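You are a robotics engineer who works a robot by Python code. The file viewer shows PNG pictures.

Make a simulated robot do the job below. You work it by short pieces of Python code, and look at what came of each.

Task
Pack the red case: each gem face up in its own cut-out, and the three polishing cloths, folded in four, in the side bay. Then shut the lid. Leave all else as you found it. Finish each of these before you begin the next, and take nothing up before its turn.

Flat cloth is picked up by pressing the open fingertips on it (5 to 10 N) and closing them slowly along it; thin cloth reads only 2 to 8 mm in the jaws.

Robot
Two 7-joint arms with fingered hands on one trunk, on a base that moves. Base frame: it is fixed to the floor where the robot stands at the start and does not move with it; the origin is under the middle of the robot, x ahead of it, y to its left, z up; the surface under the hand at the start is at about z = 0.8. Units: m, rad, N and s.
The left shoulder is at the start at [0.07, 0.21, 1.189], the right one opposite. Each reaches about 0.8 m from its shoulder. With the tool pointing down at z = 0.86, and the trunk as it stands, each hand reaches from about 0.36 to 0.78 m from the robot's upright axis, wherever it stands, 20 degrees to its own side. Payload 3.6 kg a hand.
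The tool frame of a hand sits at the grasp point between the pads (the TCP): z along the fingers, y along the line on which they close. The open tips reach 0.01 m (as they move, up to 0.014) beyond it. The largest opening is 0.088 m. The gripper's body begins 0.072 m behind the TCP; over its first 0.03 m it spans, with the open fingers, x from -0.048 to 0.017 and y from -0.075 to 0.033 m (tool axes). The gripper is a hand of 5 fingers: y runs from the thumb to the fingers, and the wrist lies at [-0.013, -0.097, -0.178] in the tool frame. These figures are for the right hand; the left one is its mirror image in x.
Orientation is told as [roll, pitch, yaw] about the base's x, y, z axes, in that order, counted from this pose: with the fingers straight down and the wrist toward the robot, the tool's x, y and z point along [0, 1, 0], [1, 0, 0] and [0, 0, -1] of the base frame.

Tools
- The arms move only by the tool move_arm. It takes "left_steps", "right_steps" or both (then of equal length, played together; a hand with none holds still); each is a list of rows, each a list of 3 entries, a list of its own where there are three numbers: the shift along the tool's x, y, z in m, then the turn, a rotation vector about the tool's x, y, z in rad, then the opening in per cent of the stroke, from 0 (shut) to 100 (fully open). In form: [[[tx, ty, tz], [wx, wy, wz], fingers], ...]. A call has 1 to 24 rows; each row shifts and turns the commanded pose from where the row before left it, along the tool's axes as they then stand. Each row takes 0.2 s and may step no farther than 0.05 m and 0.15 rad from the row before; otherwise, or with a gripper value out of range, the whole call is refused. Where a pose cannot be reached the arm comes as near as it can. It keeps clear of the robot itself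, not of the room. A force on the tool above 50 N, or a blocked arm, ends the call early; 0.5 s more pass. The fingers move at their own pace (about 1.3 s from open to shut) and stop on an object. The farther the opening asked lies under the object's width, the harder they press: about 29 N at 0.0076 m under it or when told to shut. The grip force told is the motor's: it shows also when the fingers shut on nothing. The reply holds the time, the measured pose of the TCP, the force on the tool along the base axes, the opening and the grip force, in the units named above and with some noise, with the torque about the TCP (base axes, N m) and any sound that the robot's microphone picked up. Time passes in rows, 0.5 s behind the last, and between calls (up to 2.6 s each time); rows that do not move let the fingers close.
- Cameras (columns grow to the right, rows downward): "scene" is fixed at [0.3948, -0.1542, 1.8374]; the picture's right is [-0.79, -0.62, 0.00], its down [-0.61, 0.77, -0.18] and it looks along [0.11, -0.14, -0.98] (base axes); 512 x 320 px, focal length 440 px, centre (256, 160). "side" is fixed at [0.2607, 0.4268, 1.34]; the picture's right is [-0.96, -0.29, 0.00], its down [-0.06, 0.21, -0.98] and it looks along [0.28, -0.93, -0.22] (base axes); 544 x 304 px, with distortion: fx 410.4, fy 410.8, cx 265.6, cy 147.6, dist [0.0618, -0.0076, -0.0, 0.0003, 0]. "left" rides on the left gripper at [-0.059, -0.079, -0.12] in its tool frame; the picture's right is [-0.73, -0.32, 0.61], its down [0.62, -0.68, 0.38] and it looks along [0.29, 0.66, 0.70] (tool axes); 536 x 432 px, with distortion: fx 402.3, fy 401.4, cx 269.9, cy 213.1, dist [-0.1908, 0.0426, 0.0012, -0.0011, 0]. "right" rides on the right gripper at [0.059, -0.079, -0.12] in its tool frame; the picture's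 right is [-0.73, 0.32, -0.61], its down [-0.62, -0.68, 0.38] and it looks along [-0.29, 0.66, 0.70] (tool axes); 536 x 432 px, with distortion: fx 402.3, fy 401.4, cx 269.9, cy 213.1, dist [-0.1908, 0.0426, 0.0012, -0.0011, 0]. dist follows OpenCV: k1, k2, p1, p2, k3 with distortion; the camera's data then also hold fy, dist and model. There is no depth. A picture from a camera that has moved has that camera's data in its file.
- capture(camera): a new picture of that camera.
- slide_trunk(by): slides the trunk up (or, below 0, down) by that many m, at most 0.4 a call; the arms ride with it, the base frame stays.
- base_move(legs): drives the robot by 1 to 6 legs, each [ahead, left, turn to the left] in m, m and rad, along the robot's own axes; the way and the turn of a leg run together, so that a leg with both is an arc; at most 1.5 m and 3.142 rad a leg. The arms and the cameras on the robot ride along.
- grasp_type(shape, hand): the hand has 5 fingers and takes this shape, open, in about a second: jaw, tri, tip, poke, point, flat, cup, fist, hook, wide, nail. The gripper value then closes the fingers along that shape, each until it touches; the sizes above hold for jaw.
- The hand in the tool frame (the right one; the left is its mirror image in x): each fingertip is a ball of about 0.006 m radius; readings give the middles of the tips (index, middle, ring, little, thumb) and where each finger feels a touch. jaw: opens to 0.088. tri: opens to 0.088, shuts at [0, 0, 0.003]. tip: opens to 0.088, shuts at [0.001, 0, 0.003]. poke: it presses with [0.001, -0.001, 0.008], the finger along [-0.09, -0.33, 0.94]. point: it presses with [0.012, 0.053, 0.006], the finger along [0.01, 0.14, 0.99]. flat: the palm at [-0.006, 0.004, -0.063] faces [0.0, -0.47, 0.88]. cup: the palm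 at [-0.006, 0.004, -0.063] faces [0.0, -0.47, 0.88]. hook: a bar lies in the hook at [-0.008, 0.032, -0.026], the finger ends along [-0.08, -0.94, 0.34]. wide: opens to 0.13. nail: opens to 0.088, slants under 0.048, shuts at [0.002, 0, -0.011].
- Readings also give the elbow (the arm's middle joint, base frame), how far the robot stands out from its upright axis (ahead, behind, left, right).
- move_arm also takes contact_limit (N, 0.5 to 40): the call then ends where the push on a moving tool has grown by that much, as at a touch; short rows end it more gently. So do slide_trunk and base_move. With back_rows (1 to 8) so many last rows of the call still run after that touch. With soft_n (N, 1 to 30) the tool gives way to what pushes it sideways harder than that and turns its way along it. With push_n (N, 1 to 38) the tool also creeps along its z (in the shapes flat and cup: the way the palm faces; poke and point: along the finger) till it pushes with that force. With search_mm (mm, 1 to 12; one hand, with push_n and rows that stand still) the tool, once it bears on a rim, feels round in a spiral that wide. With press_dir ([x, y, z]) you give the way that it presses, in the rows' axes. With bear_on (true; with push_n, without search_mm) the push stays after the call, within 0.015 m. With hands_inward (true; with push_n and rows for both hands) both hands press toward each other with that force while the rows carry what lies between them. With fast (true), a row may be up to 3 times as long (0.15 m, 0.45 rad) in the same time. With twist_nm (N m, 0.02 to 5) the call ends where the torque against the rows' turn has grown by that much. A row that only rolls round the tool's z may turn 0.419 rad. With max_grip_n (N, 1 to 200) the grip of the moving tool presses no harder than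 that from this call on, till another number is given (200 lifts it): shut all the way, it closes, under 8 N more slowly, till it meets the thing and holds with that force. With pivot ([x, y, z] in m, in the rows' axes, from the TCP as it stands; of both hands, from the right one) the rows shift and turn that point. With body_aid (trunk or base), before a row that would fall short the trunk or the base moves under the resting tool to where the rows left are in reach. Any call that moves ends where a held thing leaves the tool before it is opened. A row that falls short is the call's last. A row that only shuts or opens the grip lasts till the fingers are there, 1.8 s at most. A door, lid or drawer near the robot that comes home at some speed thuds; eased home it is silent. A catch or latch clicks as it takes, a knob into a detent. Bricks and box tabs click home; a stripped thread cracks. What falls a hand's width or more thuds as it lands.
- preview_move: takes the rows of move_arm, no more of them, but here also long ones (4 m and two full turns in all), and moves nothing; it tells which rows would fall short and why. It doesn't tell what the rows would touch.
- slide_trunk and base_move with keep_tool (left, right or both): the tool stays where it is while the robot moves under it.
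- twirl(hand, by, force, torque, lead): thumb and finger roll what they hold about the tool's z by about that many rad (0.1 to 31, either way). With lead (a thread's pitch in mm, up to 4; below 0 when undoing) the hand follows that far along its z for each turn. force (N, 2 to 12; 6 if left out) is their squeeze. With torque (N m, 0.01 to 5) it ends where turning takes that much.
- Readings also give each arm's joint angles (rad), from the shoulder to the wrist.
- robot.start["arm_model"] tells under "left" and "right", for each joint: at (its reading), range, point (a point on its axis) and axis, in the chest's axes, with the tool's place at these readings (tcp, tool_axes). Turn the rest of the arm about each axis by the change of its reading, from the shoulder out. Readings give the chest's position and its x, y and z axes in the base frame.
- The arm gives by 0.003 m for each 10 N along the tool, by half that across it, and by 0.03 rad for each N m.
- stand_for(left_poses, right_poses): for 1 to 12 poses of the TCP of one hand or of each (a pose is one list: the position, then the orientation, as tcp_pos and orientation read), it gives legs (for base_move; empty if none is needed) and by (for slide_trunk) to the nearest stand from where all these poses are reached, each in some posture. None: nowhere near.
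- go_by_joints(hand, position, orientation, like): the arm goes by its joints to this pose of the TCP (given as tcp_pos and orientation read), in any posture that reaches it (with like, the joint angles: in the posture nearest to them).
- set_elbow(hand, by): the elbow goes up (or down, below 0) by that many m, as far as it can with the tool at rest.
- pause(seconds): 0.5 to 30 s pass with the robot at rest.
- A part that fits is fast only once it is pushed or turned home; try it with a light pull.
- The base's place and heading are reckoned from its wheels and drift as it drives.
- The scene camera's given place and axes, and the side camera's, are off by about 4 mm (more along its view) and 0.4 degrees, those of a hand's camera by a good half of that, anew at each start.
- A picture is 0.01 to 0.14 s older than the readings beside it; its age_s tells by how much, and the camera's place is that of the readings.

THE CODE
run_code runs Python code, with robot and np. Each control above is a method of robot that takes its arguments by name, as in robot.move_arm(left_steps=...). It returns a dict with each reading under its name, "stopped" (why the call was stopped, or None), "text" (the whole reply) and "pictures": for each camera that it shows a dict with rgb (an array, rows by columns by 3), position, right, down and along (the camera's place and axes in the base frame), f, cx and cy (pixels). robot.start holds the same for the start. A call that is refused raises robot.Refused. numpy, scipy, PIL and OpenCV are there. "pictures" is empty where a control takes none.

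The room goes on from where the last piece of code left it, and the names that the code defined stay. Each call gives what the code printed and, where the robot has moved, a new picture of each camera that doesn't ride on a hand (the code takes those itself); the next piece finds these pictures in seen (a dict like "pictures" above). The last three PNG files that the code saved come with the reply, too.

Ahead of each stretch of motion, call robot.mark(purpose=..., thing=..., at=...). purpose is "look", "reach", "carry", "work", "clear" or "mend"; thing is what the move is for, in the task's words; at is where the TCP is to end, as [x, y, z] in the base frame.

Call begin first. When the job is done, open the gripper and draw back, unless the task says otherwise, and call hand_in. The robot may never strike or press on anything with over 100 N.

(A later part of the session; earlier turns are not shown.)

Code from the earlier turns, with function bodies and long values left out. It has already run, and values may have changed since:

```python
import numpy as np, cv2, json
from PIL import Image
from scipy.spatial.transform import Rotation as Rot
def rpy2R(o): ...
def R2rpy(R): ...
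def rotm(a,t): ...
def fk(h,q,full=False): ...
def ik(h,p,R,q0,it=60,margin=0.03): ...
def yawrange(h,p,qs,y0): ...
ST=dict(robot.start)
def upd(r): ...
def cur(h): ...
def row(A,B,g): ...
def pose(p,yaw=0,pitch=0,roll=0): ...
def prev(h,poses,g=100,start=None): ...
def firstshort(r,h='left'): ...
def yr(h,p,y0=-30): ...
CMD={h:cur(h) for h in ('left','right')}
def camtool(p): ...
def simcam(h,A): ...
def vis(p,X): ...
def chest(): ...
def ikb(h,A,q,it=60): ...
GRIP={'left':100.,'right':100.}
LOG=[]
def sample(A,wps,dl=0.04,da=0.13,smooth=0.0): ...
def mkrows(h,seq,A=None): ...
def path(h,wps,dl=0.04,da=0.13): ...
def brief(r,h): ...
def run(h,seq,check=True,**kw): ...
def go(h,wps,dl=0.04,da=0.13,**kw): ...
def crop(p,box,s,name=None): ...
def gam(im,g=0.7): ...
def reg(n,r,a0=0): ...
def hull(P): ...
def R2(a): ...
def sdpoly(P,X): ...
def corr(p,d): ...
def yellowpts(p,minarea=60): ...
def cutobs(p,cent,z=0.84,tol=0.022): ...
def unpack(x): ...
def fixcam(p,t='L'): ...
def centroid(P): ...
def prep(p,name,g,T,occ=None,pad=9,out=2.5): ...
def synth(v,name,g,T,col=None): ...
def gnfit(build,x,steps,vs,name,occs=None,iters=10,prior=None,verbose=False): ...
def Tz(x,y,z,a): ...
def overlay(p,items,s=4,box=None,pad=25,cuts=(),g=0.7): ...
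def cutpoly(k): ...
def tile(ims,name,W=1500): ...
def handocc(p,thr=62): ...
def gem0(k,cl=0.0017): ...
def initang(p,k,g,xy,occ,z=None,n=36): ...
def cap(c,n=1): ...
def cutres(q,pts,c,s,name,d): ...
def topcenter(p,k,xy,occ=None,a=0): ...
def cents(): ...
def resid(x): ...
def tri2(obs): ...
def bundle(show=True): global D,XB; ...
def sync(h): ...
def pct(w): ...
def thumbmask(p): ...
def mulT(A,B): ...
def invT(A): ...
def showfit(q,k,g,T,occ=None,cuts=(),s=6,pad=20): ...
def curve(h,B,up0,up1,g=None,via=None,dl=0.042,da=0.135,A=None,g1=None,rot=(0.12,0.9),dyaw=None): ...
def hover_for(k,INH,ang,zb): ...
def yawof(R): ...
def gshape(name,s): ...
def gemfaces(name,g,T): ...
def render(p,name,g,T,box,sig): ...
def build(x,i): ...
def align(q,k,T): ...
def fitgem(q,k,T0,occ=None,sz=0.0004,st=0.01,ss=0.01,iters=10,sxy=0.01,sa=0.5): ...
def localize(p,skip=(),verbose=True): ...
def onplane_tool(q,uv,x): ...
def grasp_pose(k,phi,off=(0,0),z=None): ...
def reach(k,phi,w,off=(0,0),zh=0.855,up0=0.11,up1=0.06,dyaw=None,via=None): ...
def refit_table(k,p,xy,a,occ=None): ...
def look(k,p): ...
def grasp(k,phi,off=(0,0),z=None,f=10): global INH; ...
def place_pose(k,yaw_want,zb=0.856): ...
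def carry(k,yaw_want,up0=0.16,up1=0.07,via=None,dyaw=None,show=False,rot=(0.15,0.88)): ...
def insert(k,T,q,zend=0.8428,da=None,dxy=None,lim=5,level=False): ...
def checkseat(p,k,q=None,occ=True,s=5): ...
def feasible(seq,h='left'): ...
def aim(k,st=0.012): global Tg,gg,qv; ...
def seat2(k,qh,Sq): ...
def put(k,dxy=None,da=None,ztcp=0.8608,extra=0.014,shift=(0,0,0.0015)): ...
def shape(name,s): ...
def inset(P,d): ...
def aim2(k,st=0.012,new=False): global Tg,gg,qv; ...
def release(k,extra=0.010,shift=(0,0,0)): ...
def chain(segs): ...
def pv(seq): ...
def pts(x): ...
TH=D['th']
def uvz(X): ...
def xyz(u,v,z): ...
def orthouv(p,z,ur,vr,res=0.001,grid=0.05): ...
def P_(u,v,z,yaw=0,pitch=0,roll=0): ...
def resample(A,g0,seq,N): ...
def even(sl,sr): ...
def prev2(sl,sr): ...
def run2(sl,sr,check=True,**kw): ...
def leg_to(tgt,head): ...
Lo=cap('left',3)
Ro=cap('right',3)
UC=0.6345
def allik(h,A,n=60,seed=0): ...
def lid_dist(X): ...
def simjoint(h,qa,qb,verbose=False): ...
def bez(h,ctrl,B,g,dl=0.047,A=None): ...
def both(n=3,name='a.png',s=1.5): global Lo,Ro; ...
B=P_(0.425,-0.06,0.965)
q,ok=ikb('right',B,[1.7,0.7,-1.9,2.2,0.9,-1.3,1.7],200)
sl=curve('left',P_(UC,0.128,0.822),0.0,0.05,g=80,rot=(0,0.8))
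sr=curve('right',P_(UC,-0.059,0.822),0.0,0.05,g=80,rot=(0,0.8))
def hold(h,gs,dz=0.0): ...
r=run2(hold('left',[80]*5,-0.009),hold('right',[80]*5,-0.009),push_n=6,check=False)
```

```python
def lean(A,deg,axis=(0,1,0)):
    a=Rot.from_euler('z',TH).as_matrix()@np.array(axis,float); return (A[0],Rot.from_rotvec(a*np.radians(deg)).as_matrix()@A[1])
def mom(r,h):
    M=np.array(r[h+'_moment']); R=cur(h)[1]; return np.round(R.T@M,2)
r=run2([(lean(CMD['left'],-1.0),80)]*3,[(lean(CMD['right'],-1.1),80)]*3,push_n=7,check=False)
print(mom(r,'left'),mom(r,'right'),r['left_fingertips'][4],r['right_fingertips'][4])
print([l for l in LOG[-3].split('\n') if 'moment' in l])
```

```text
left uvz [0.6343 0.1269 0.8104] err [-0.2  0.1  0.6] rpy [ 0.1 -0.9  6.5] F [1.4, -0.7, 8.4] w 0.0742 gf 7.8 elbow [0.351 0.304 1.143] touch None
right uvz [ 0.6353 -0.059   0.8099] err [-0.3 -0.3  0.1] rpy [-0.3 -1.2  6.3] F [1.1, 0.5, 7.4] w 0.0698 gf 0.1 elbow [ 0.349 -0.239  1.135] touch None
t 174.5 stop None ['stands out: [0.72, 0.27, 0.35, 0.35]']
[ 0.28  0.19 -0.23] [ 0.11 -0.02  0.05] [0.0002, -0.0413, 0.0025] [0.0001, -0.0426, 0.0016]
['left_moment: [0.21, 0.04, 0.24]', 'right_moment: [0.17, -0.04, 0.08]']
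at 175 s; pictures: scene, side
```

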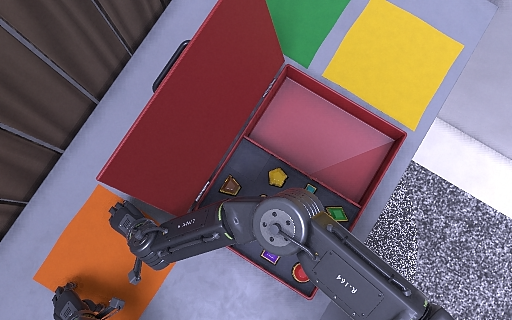

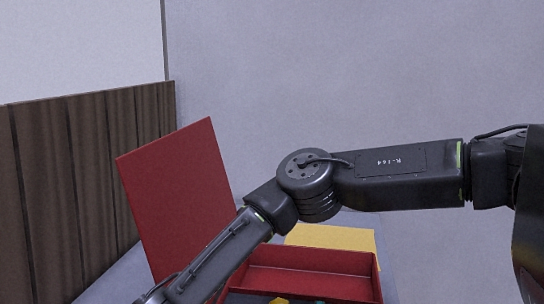

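```python
gs=list(np.linspace(80,0,13)[1:])+[0,0]
Al,Ar=lean(CMD['left'],0.3),lean(CMD['right'],0.2)
r=run2([(Al,g) for g in gs],[(Ar,g) for g in gs],push_n=7,max_grip_n=25,check=False)
print(r['left_fingertips'],r['right_fingertips'])
both()
```

```text
left uvz [0.6344 0.1268 0.8102] err [ 0.1 -0.1 -0.2] rpy [-0.1 -0.5  6.5] F [0.2, -0.8, 0.8] w 0.0556 gf 0.1 elbow [0.351 0.305 1.144] touch None
right uvz [ 0.6351 -0.0586  0.8091] err [-0.2  0.4 -0.8] rpy [-0.2 -0.8  6.3] F [0.2, 0.0, 0.2] w 0.0229 gf 25.5 elbow [ 0.349 -0.239  1.135] touch None
t 175.5 stop stopped in row 2 (left hand): the held thing left the tool; the commanded pose is now the measured one ['stands out: [0.71, 0.27, 0.35, 0.35]', 'stopped in row 2 (left hand): the held thing left the tool; the commanded pose is now the measured one']
[[-0.0066, 0.039, 0.0017], [0.0089, 0.0344, 0.0032], [0.0233, 0.0355, 0.0004], [0.0353, 0.0357, -0.0097], [0.0004, -0.0344, 0.0023]] [[0.0042, 0.0132, 0.0006], [-0.0089, 0.0151, 0.0012], [-0.0233, 0.0225, 0.0001], [-0.0356, 0.0228, -0.0104], [0.0028, 0.004, -0.0053]]
at 177 s; pictures: scene, side, a.png
```

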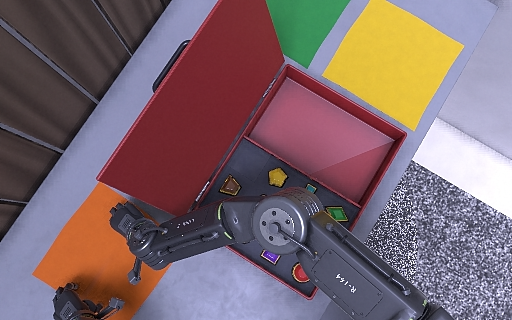

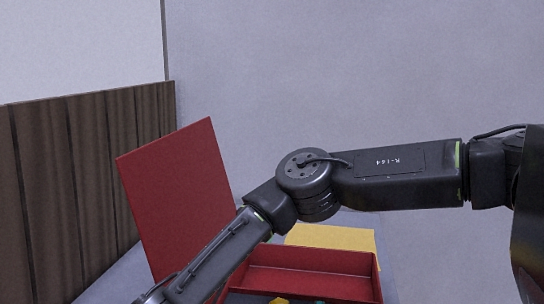

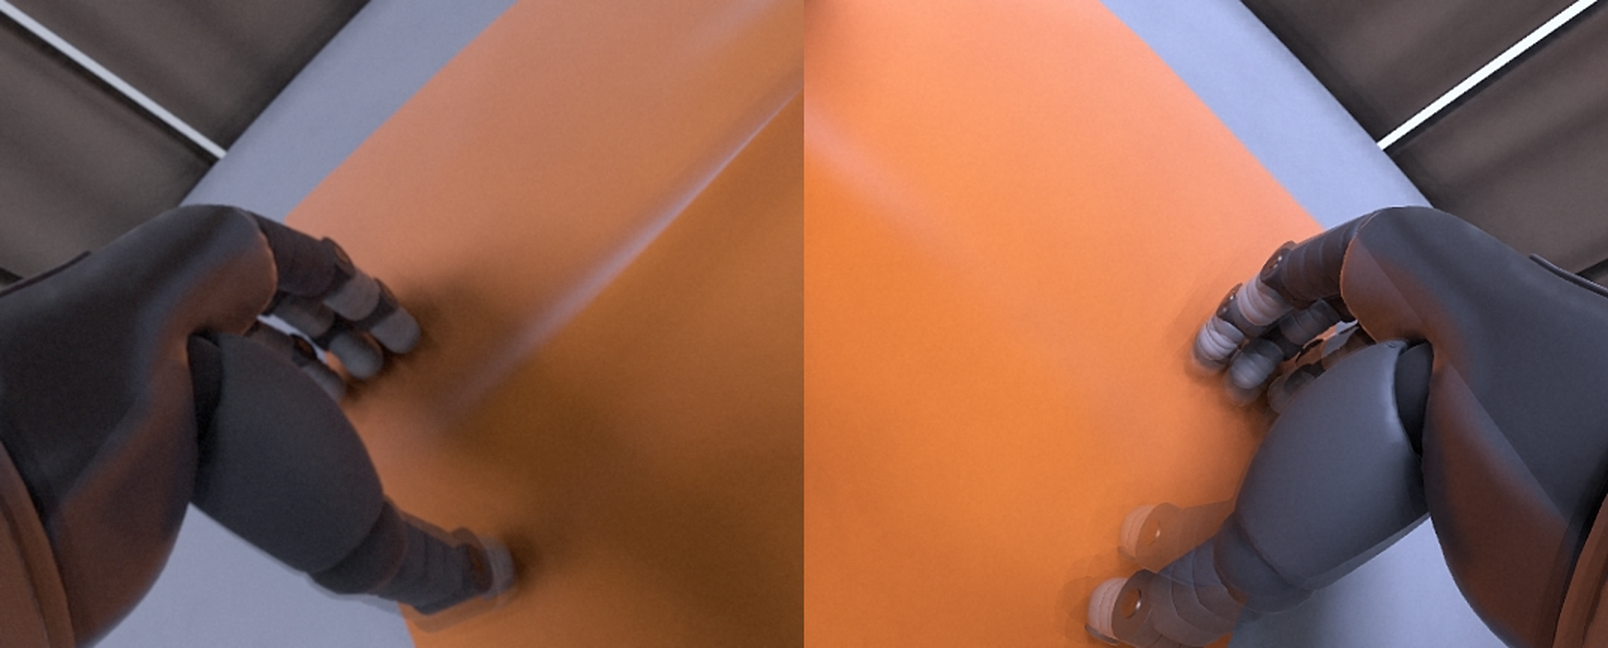

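```python
both(1)
for h in ('left','right'): print(h,ST[h+'_fingertips'],ST[h+'_grip_width'],ST[h+'_gripper_force'],ST[h+'_force'],ST[h+'_moment'],uvz(ST[h+'_tcp_pos']))
print(ST['time'])
S6=cap('scene',3); Image.fromarray(orthouv(fixcam(S6,'S'),0.8,(0.4,0.85),(-0.2,0.3),0.0006)).save('b.png')
```

```text
left [[-0.0066, 0.039, 0.0017], [0.0089, 0.0344, 0.0032], [0.0233, 0.0355, 0.0004], [0.0353, 0.0357, -0.0097], [0.0004, -0.0344, 0.0023]] 0.0556 0.1 [0.2, -0.8, 0.8] [0.16, 0.02, 0.2] [0.6344 0.1268 0.8102]
right [[0.0042, 0.0132, 0.0006], [-0.0089, 0.0151, 0.0012], [-0.0233, 0.0225, 0.0001], [-0.0356, 0.0228, -0.0104], [0.0028, 0.004, -0.0053]] 0.0229 25.5 [0.2, 0.0, 0.2] [0.03, 0.05, 0.0] [ 0.6351 -0.0586  0.8091]
175.5
at 177 s; pictures: a.png, b.png
```

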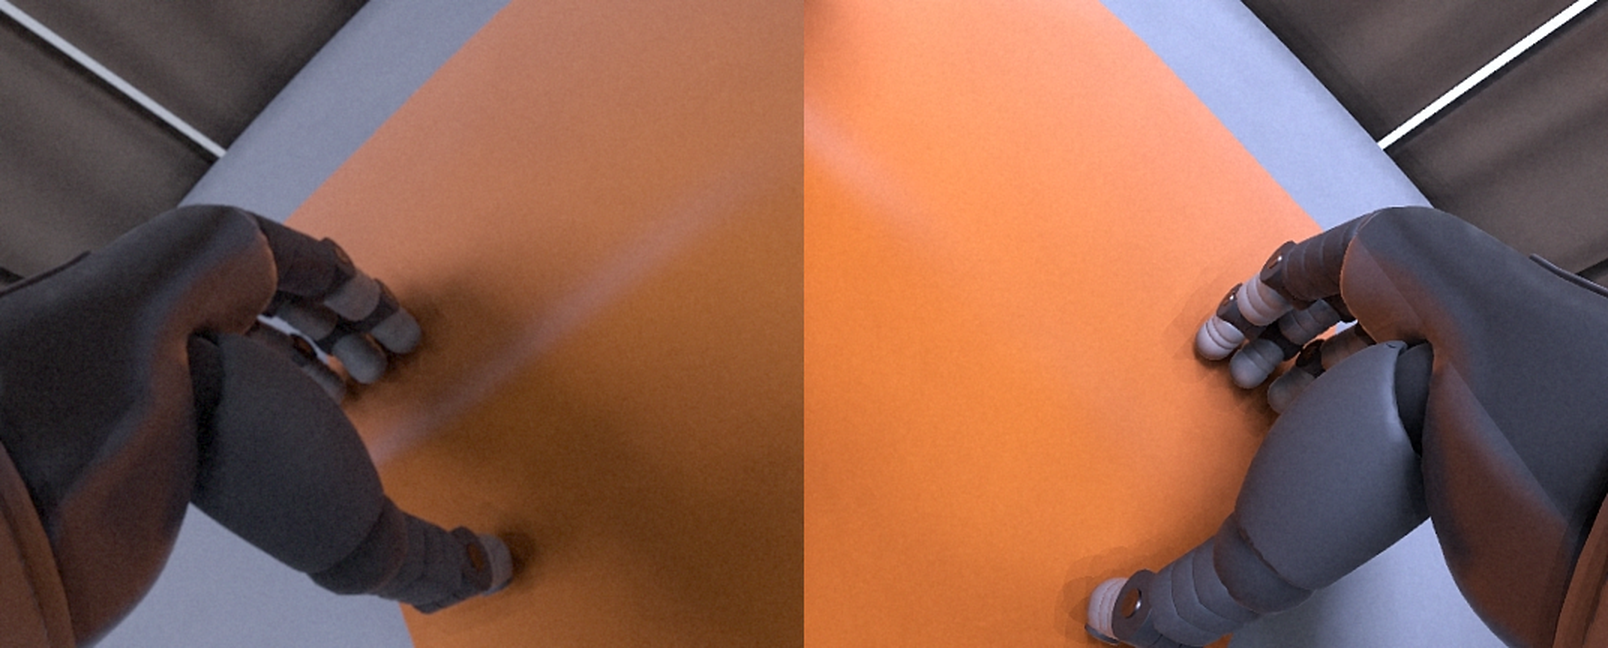

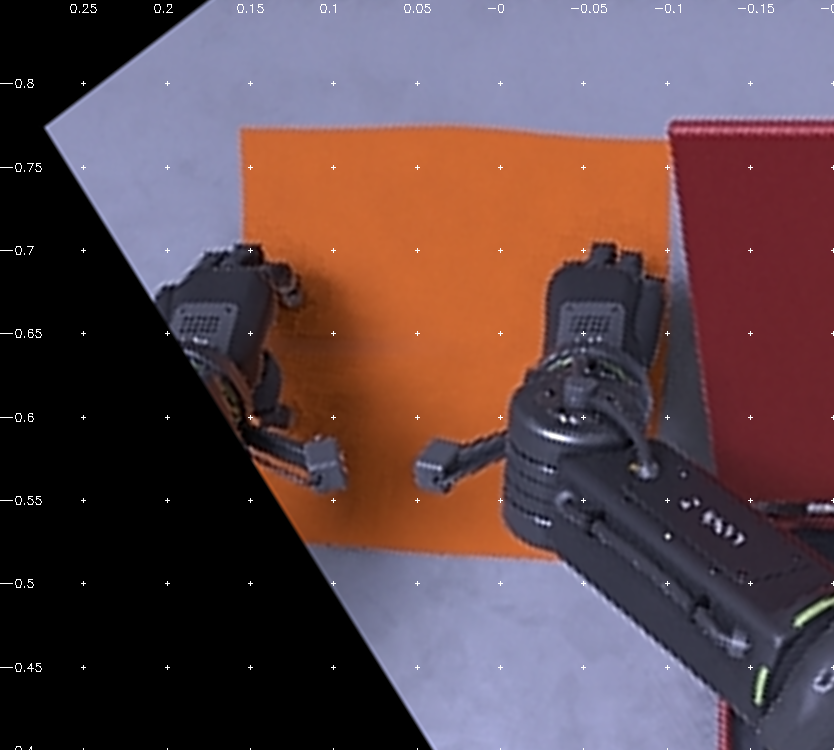

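```python
robot.mark(purpose='mend',thing='orange polishing cloth',at=[float(v) for v in xyz(0.645,0.122,0.818)])
sync('left'); sync('right')
r=run2([(P_(0.6344,0.127,0.815,0,-0.6),67),(P_(0.645,0.122,0.818,0,-0.6),80),(P_(0.645,0.122,0.818,0,-0.6),80)],[(P_(0.635,-0.059,0.815,0,-0.7),67),(P_(0.640,-0.061,0.818,0,-0.7),80),(P_(0.640,-0.061,0.818,0,-0.7),80)],check=False)
both(1)
S6=cap('scene',3); Image.fromarray(orthouv(fixcam(S6,'S'),0.8,(0.45,0.82),(-0.15,0.22),0.0004,0.02)).save('b.png')
```

```text
left uvz [0.6443 0.1216 0.8172] err [-0.7 -0.5 -0.8] rpy [ 0.  -0.4  6.5] F [-0.6, -1.0, -0.6] w 0.0698 gf 0.1 elbow [0.352 0.297 1.144] touch None
right uvz [ 0.6407 -0.0613  0.8188] err [ 0.7 -0.2  0.8] rpy [-0.1 -0.8  6.3] F [0.1, -0.5, 0.5] w 0.0697 gf 0.1 elbow [ 0.348 -0.241  1.14 ] touch None
t 178.3 stop None ['stands out: [0.72, 0.27, 0.34, 0.35]']
at 178 s; pictures: scene, side, a.png, b.png
```

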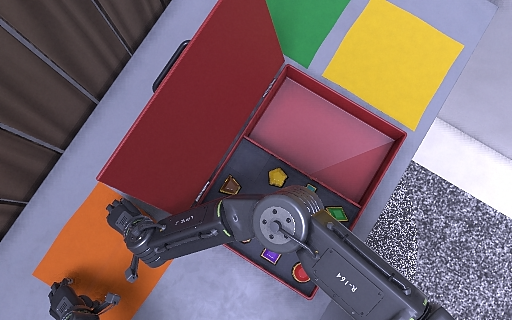

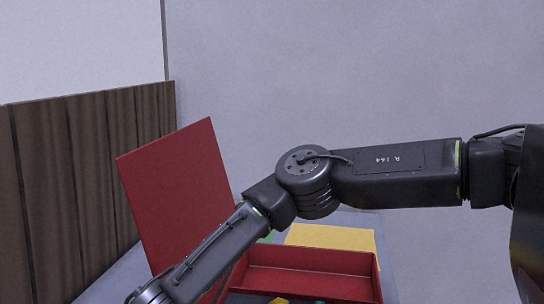

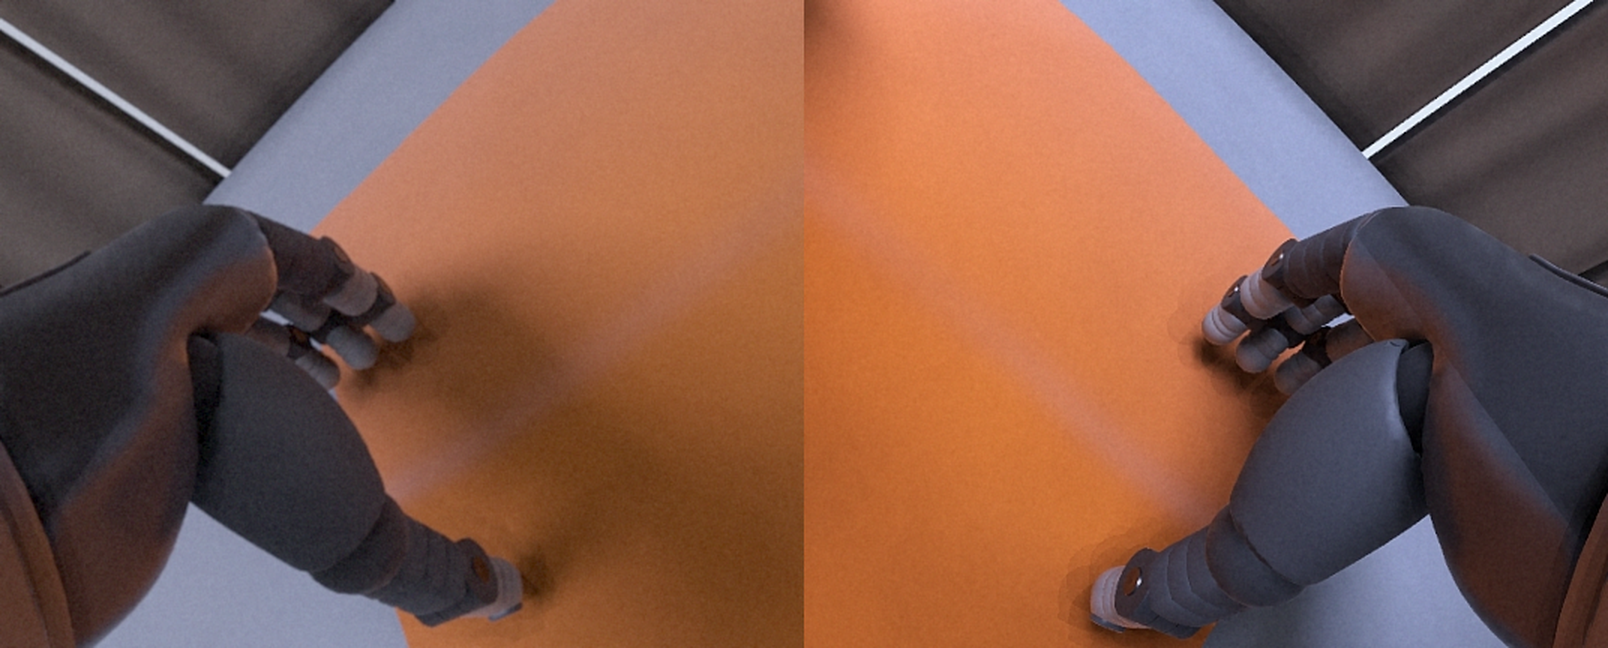

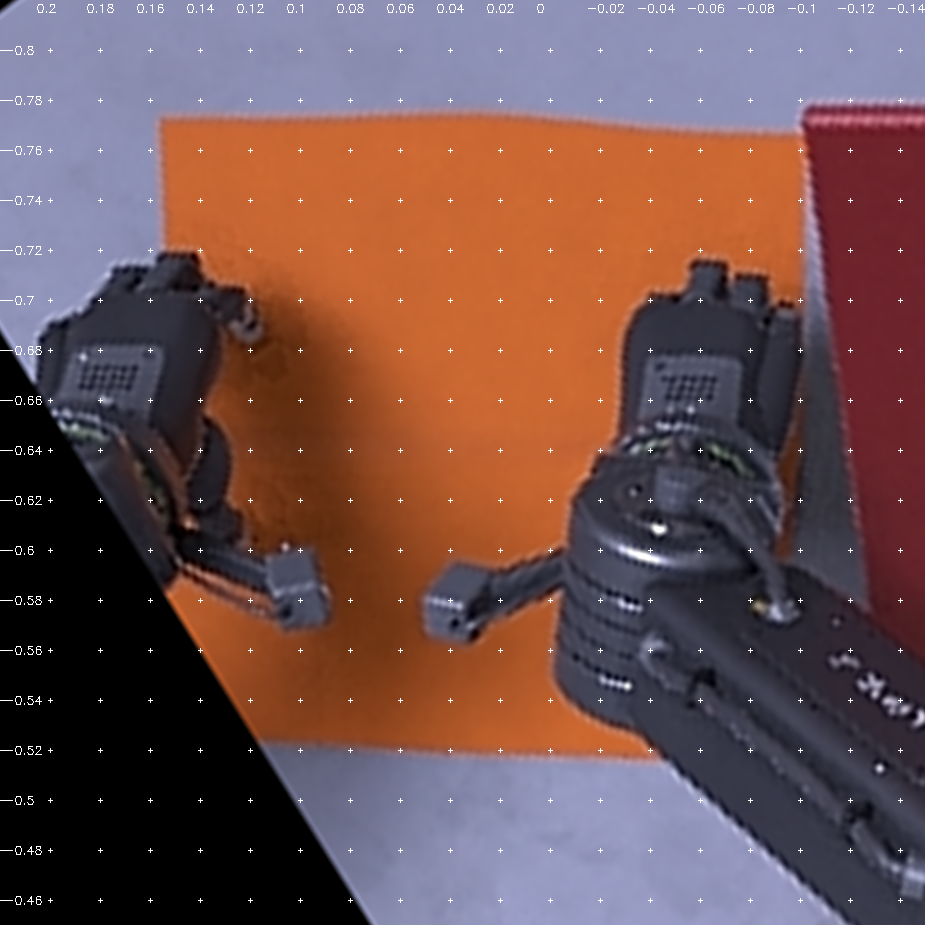

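```python
robot.mark(purpose='work',thing='orange polishing cloth',at=[float(v) for v in xyz(0.648,0.122,0.809)])
sync('left'); sync('right')
gs=[80]*5+list(np.linspace(80,0,13)[1:])+[0,0,0]
Al,Ar=P_(0.6478,0.122,0.8115,0,-0.6),P_(0.6415,-0.062,0.8115,0,-0.7)
r=run2([(Al,g) for g in gs],[(Ar,g) for g in gs],push_n=5,max_grip_n=20,check=False)
print(r['left_fingertips'],r['right_fingertips'])
both(1)
S6=cap('scene',2); Image.fromarray(orthouv(fixcam(S6,'S'),0.8,(0.45,0.82),(-0.15,0.22),0.0005,0.02)).save('b.png')
```

```text
left uvz [0.6488 0.1219 0.8101] err [ 1.  -0.  -1.4] rpy [ 0.  -0.6  6.5] F [-0.8, -1.3, 1.6] w 0.0616 gf 0.0 elbow [0.353 0.291 1.137] touch None
right uvz [ 0.6413 -0.0616  0.8099] err [-0.2  0.3 -1.6] rpy [ 0.2 -0.5  6.3] F [-0.1, -0.7, 1.0] w 0.0607 gf 0.0 elbow [ 0.348 -0.238  1.133] touch None
t 180.4 stop stopped in row 7 (right hand): the held thing left the tool; the commanded pose is now the measured one ['stands out: [0.73, 0.27, 0.34, 0.35]', 'stopped in row 7 (right hand): the held thing left the tool; the commanded pose is now the measured one']
[[-0.0053, 0.0368, 0.0027], [0.0094, 0.0344, 0.0025], [0.0227, 0.036, 0.0003], [0.0341, 0.0332, -0.0101], [0.0, -0.0389, 0.0019]] [[0.0051, 0.0356, 0.0034], [-0.0097, 0.0357, 0.0032], [-0.0233, 0.0357, 0.0003], [-0.035, 0.0344, -0.0097], [0.0005, -0.0399, 0.0017]]
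at 181 s; pictures: scene, side, a.png, b.png
```

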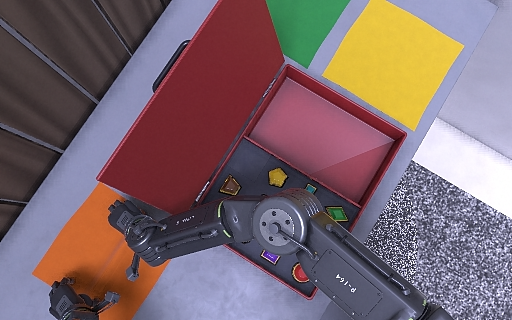

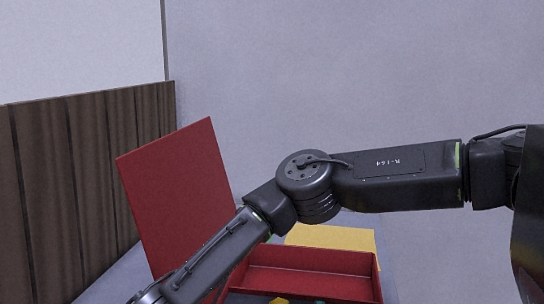

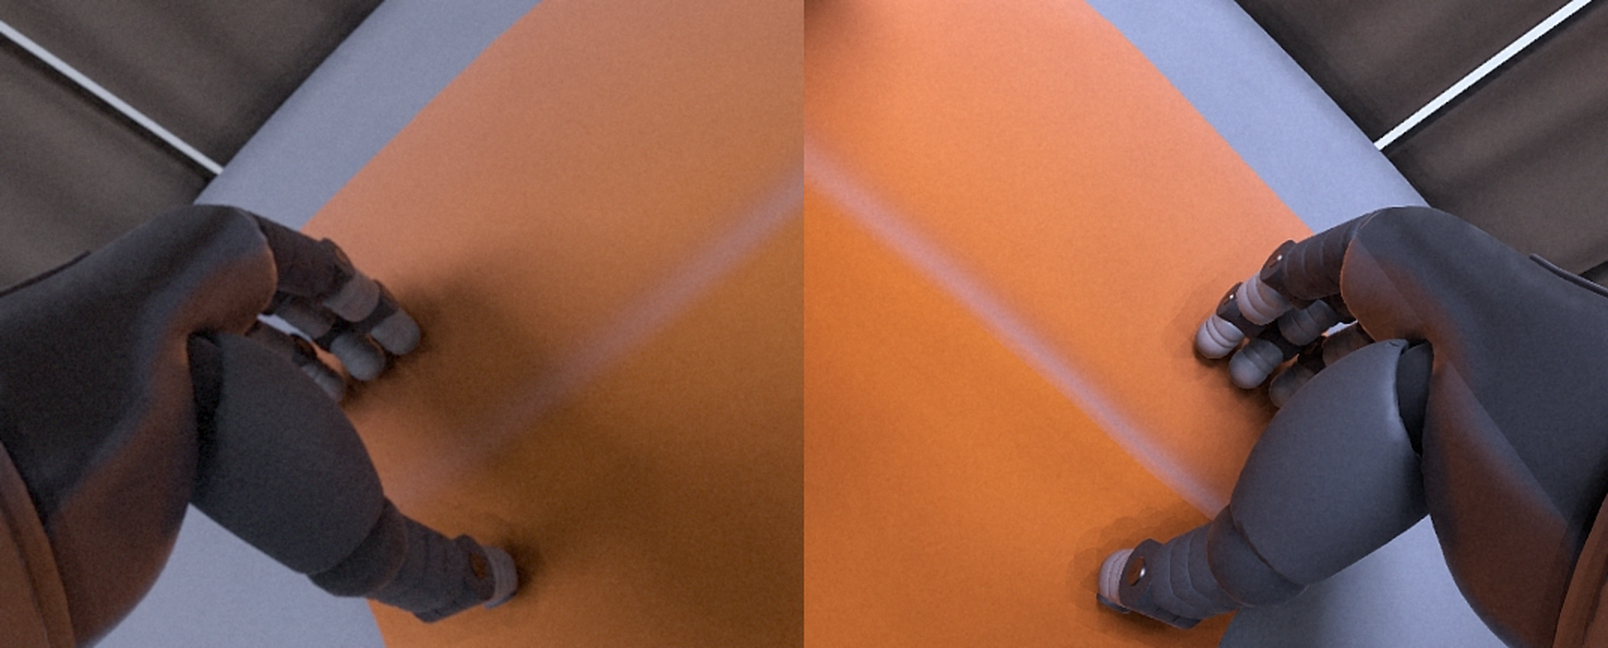

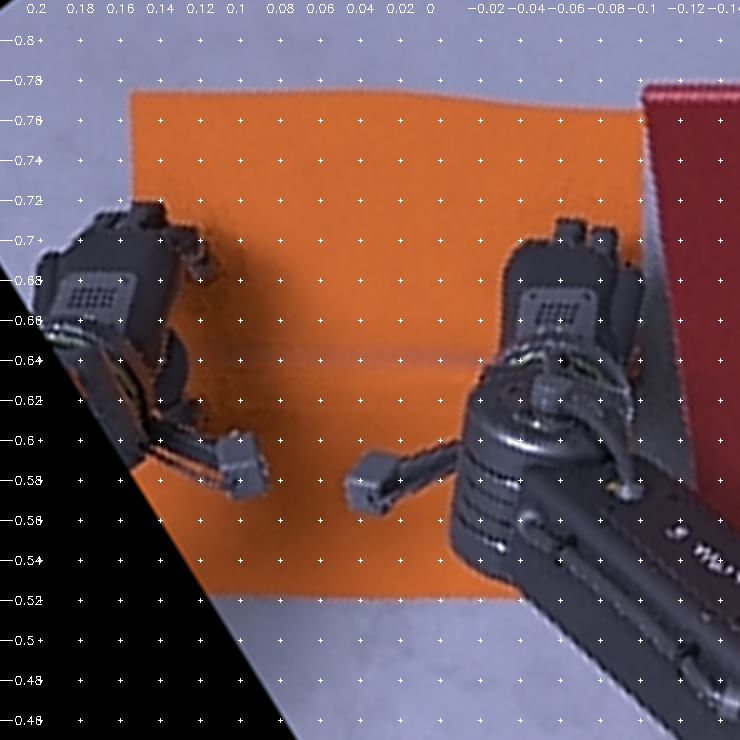

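```python
GRIP['left']=GRIP['right']=66.7
sync('left'); sync('right')
r=run2(hold('left',[66.7]*3),hold('right',[66.7]*3),push_n=6,check=False)
print(mom(r,'left'),mom(r,'right'))
if r['stopped'] is None:
    gs=list(np.linspace(66.7,0,11)[1:])+[0]
    r=run2(hold('left',gs),hold('right',gs),max_grip_n=20,check=False)
    print(r['left_fingertips'],r['right_fingertips'])
both(1)
S6=cap('scene',2); Image.fromarray(orthouv(fixcam(S6,'S'),0.8,(0.45,0.82),(-0.15,0.22),0.0005,0.02)).save('b.png')
```

```text
left uvz [0.6486 0.1216 0.81  ] err [-0.2 -0.3 -0.1] rpy [ 0.  -0.6  6.5] F [0.4, -1.3, 4.6] w 0.0574 gf 0.0 elbow [0.352 0.29  1.136] touch None
right uvz [ 0.6411 -0.0618  0.8102] err [-0.2 -0.2  0.3] rpy [ 0.3 -0.6  6.4] F [-0.4, -0.1, 5.2] w 0.0592 gf 0.0 elbow [ 0.348 -0.238  1.132] touch None
t 181.8 stop None ['stands out: [0.73, 0.27, 0.34, 0.35]']
[-0.02  0.24 -0.2 ] [ 0.03  0.05 -0.04]
left uvz [0.6488 0.1221 0.8104] err [0.2 0.5 0.4] rpy [-0.1 -0.6  6.5] F [-1.0, -1.4, 4.4] w 0.0355 gf 0.1 elbow [0.352 0.292 1.137] touch None
right uvz [ 0.6415 -0.0613  0.8092] err [ 0.3  0.5 -1. ] rpy [ 0.3 -0.6  6.3] F [0.1, -0.1, 1.0] w 0.0166 gf 8.5 elbow [ 0.348 -0.238  1.132] touch None
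t 184.8 stop stopped in row 4 (left hand): the held thing left the tool; the commanded pose is now the measured one ['stands out: [0.72, 0.27, 0.34, 0.35]', 'stopped in row 4 (left hand): the held thing left the tool; the commanded pose is now the measured one']
[[-0.0055, 0.0275, 0.0039], [0.0084, 0.0246, 0.0024], [0.0232, 0.0243, -0.0006], [0.0359, 0.0253, -0.0097], [-0.0003, -0.0216, 0.0016]] [[0.005, 0.0097, 0.0022], [-0.0087, 0.0139, 0.0028], [-0.0232, 0.0104, -0.0006], [-0.0359, 0.0128, -0.0103], [0.0007, -0.0041, -0.0007]]
at 186 s; pictures: scene, side, a.png, b.png
```

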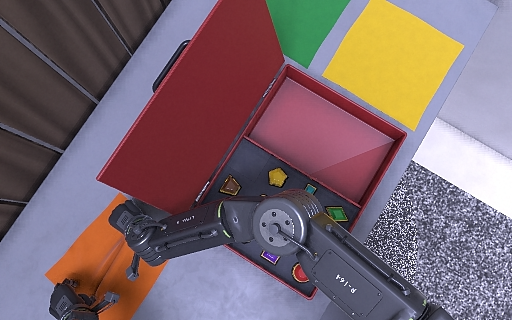

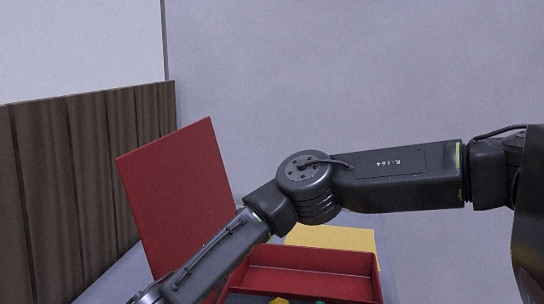

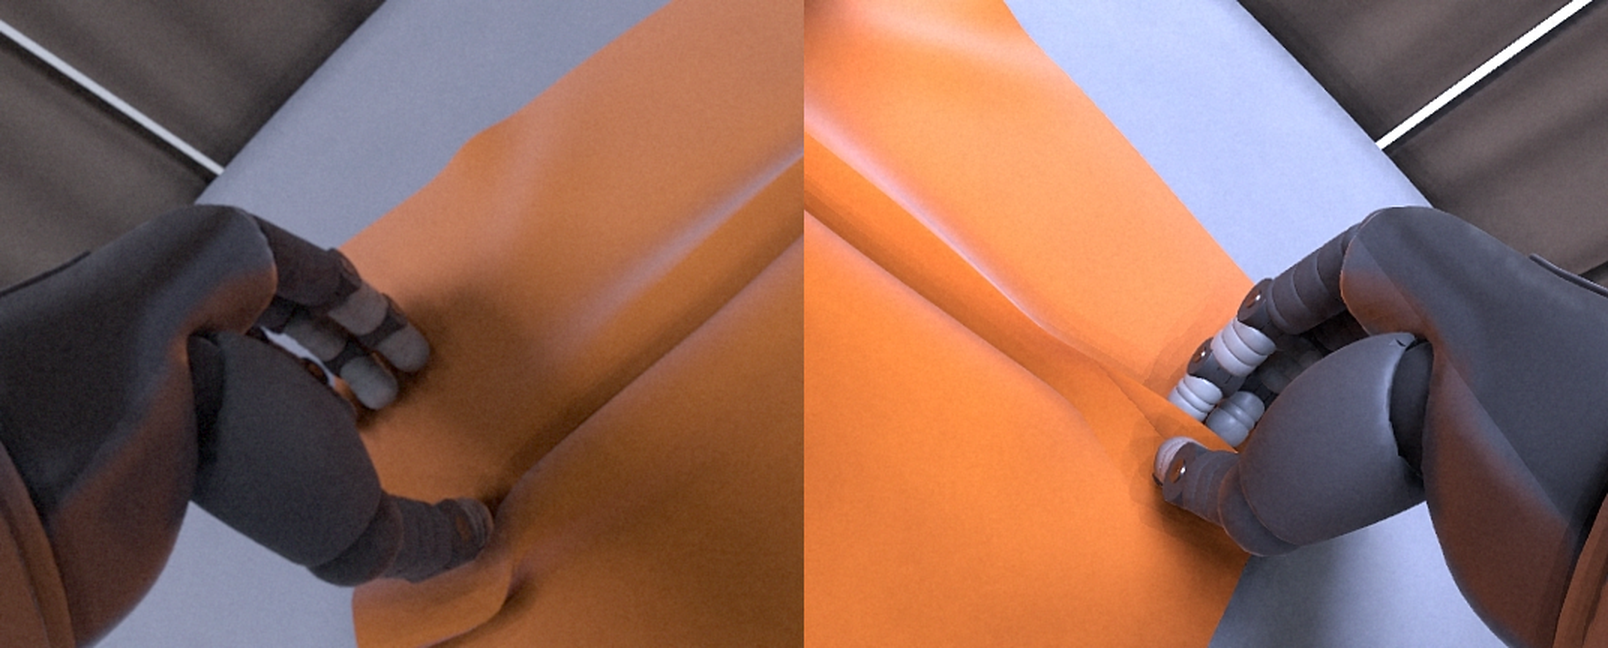

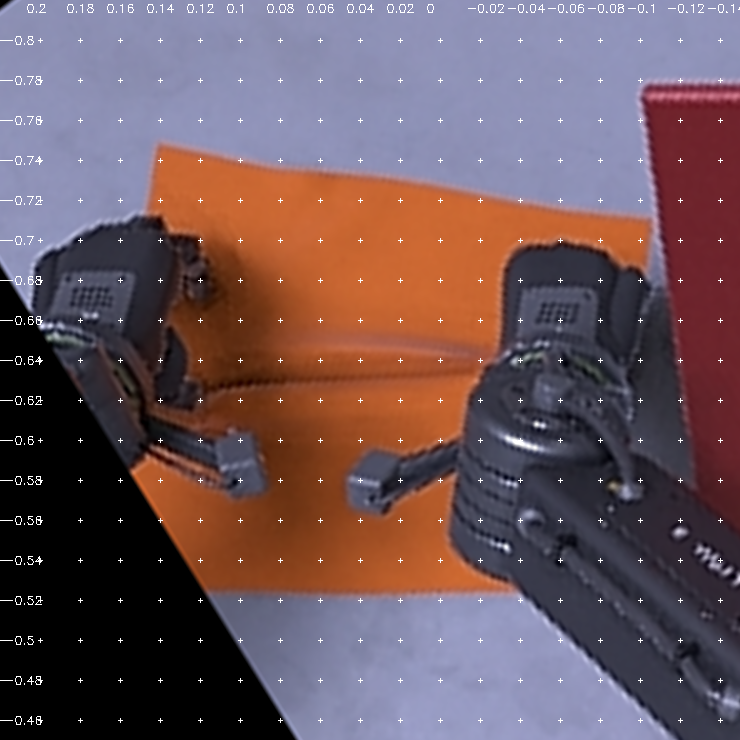

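```python
robot.mark(purpose='mend',thing='orange polishing cloth',at=[float(v) for v in xyz(0.43,0.122,0.81)])
sync('left'); sync('right')
def up(h,dz): return (CMD[h][0]+[0,0,dz],CMD[h][1])
sl=[(up('left',0.003),45),(up('left',0.004),45),(up('left',0.025),45),(P_(0.62,0.122,0.845,0,-0.6),45),(P_(0.58,0.122,0.84,0,-0.6),45),(P_(0.56,0.122,0.825,0,-0.6),45),(P_(0.558,0.122,0.813,0,-0.6),45)]
sr=[(up('right',0.003),45),(up('right',0.004),45),(up('right',0.025),45),(P_(0.615,-0.06,0.845,0,-0.6),45),(P_(0.58,-0.06,0.84,0,-0.6),45),(P_(0.56,-0.06,0.825,0,-0.6),45),(P_(0.558,-0.06,0.813,0,-0.6),45)]
r=run2(sl,sr)
both(1)
def top(ur=(0.3,0.82),vr=(-0.2,0.25),res=0.0006,name='b.png',grid=0.05):
    global S6
    S6=cap('scene',2); Image.fromarray(orthouv(fixcam(S6,'S'),0.8,ur,vr,res,grid)).save(name)
top()
```

```text
left uvz [0.5574 0.1223 0.8109] err [-0.6  0.2 -2.1] rpy [ 0.  -0.5  6.5] F [0.0, -1.2, -0.2] w 0.0396 gf 0.1 elbow [0.341 0.344 1.155] touch None
right uvz [ 0.5578 -0.0598  0.8122] err [-0.2  0.2 -0.8] rpy [-0.1 -0.6  6.4] F [0.4, -0.7, -0.3] w 0.0398 gf 0.1 elbow [ 0.336 -0.287  1.146] touch None
t 187.7 stop None ['stands out: [0.63, 0.27, 0.39, 0.4]']
at 188 s; pictures: scene, side, a.png, b.png
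```

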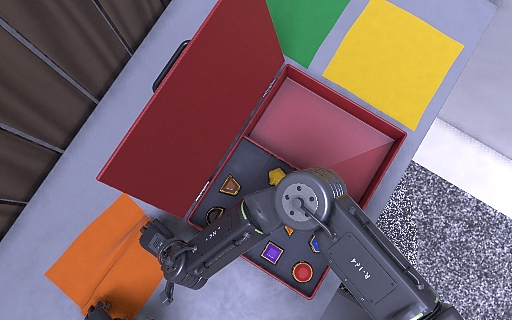

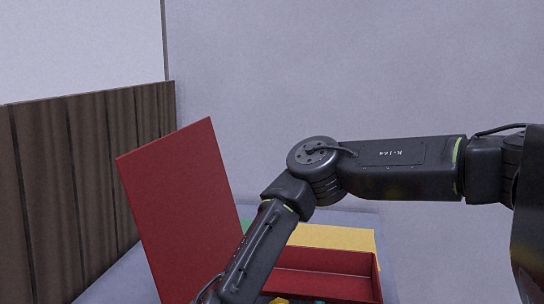

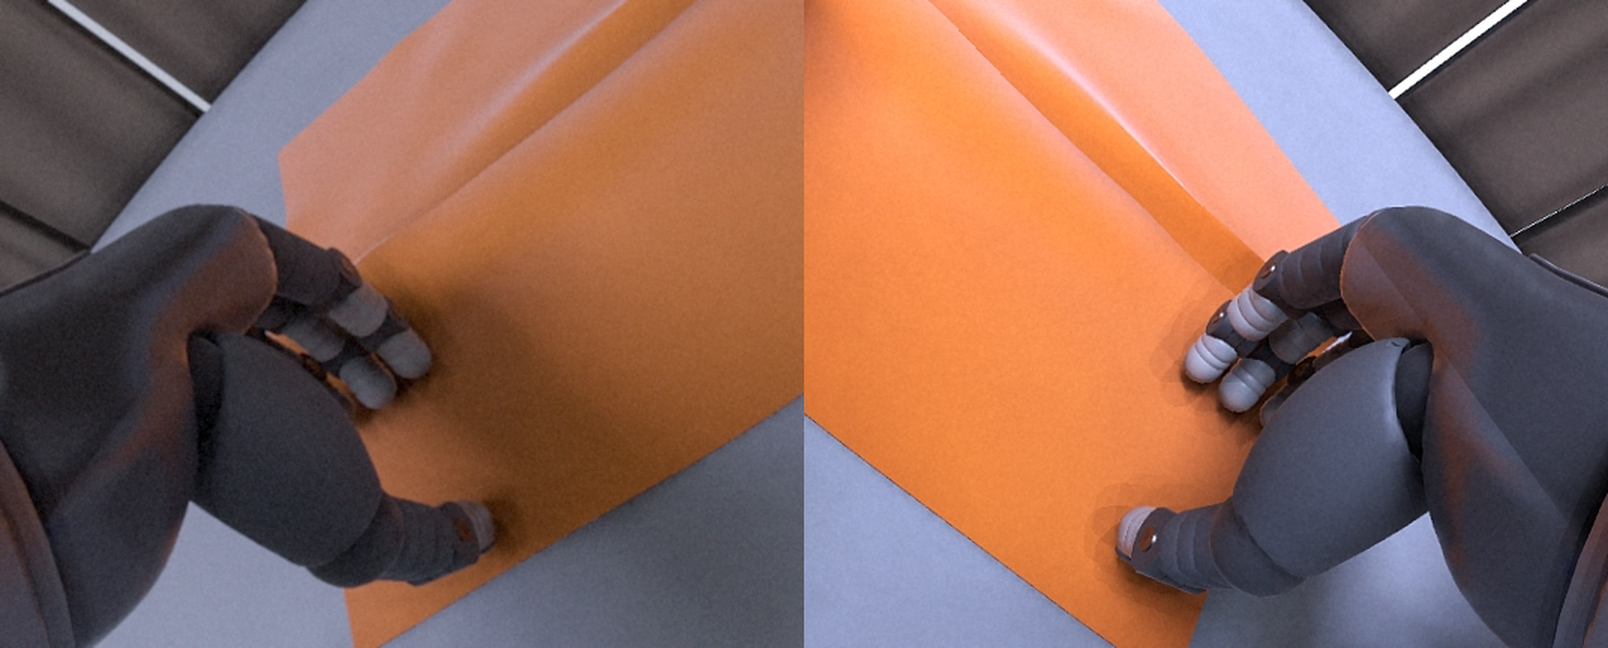

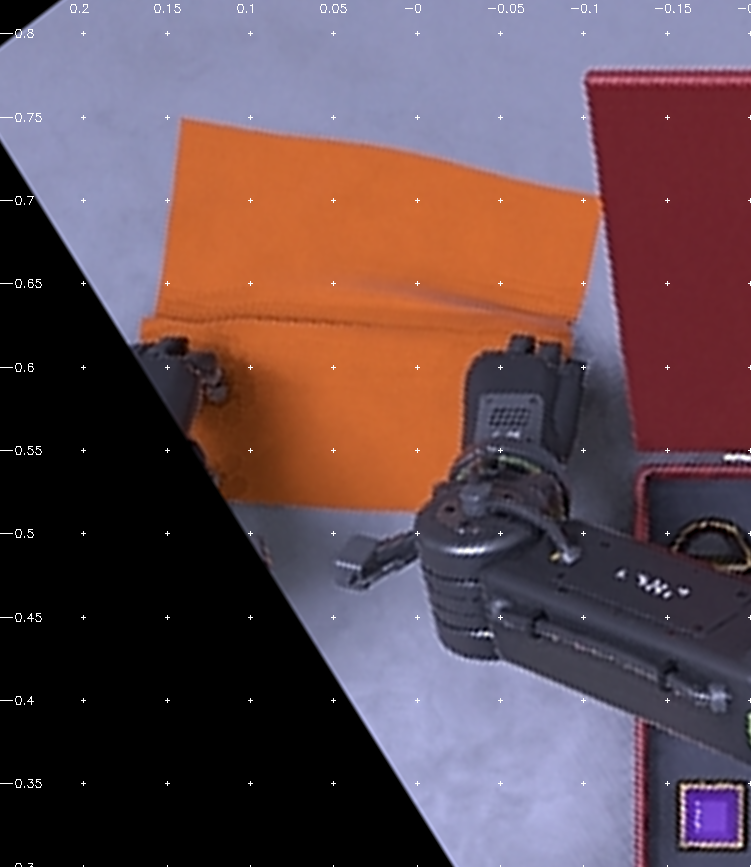

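```python
sync('left'); sync('right')
us=[0.558,0.558,0.558]+list(np.linspace(0.558,0.42,10)[1:])
r=run2([(P_(u,0.122+(0.558-u)*0.03,0.8105,0,-0.6),45) for u in us],[(P_(u,-0.06+(0.558-u)*0.03,0.8108,0,-0.6),45) for u in us],push_n=3)
both(1); top()
```

```text
left uvz [0.4214 0.1263 0.8109] err [1.4 0.4 0.4] rpy [-0.1 -0.5  6.4] F [1.2, -1.0, 4.9] w 0.0389 gf 0.0 elbow [0.318 0.391 1.135] touch None
right uvz [ 0.421  -0.0559  0.8108] err [1. 0. 0.] rpy [ 0.  -0.5  6.3] F [0.7, -0.8, 3.1] w 0.0401 gf 0.1 elbow [ 0.313 -0.327  1.123] touch None
t 190.8 stop None ['stands out: [0.49, 0.27, 0.43, 0.43]']
at 191 s; pictures: scene, side, a.png, b.png
```

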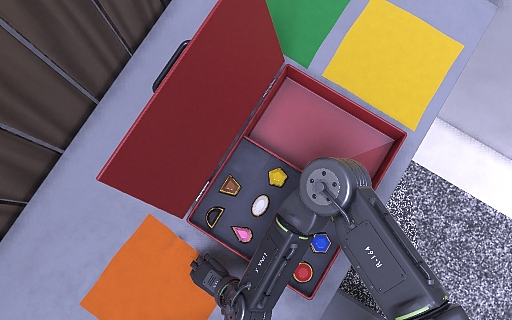

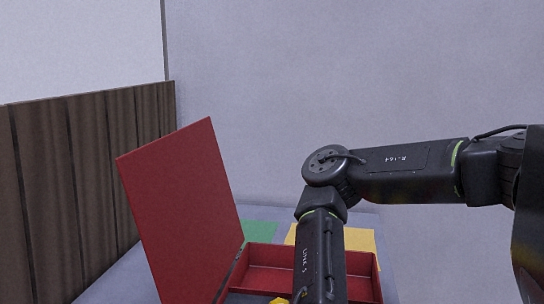

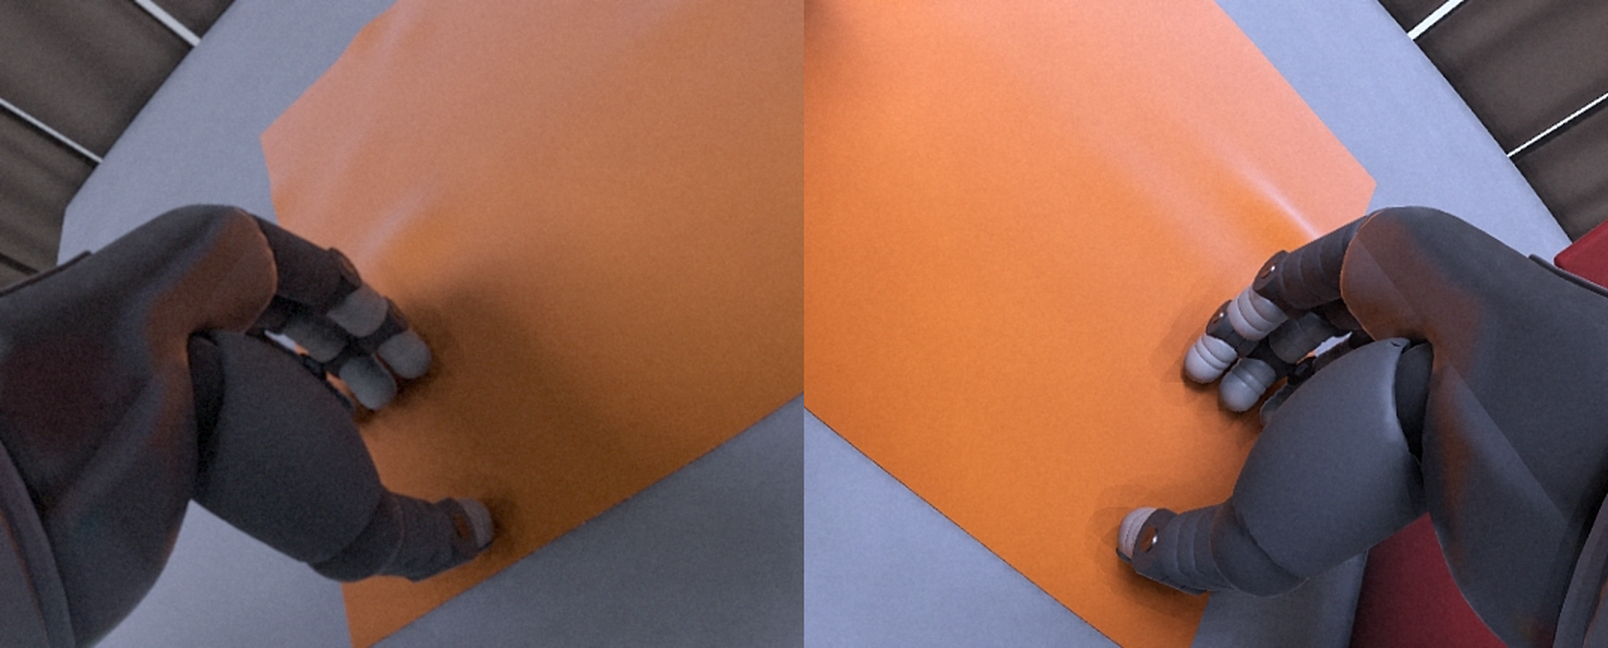

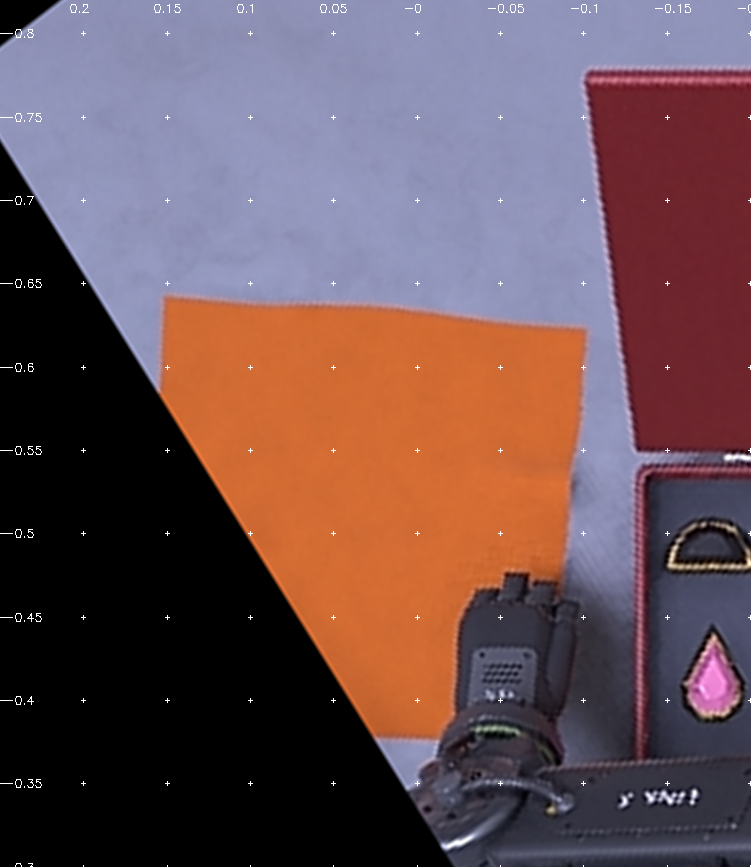

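```python
def clothmask(p,col):
    im=cv2.GaussianBlur(p['rgb'],(0,0),0.7).astype(float); R_,G_,B_=im[...,0],im[...,1],im[...,2]
    if col=='orange': return (R_>1.25*B_)&(G_>0.42*R_)&(G_>B_*0.9)&(R_>70)
    if col=='yellow': return (R_>1.3*B_)&(G_>0.72*R_)&(G_>1.15*B_)&(R_>70)
    if col=='green': return (G_>1.15*R_)&(G_>1.05*B_)
def mosaic(ur,vr,res=0.0006,z=0.8,name='b.png',grid=0.02):
    ims=[gam(orthouv(fixcam(Lo),z,ur,vr,res,grid)),orthouv(fixcam(Ro,'R'),z,ur,vr,res,grid)]
    tile(ims,name,2000)
mosaic((0.33,0.68),(-0.15,0.22),0.0005)
```

```text
at 191 s; pictures: b.png
```

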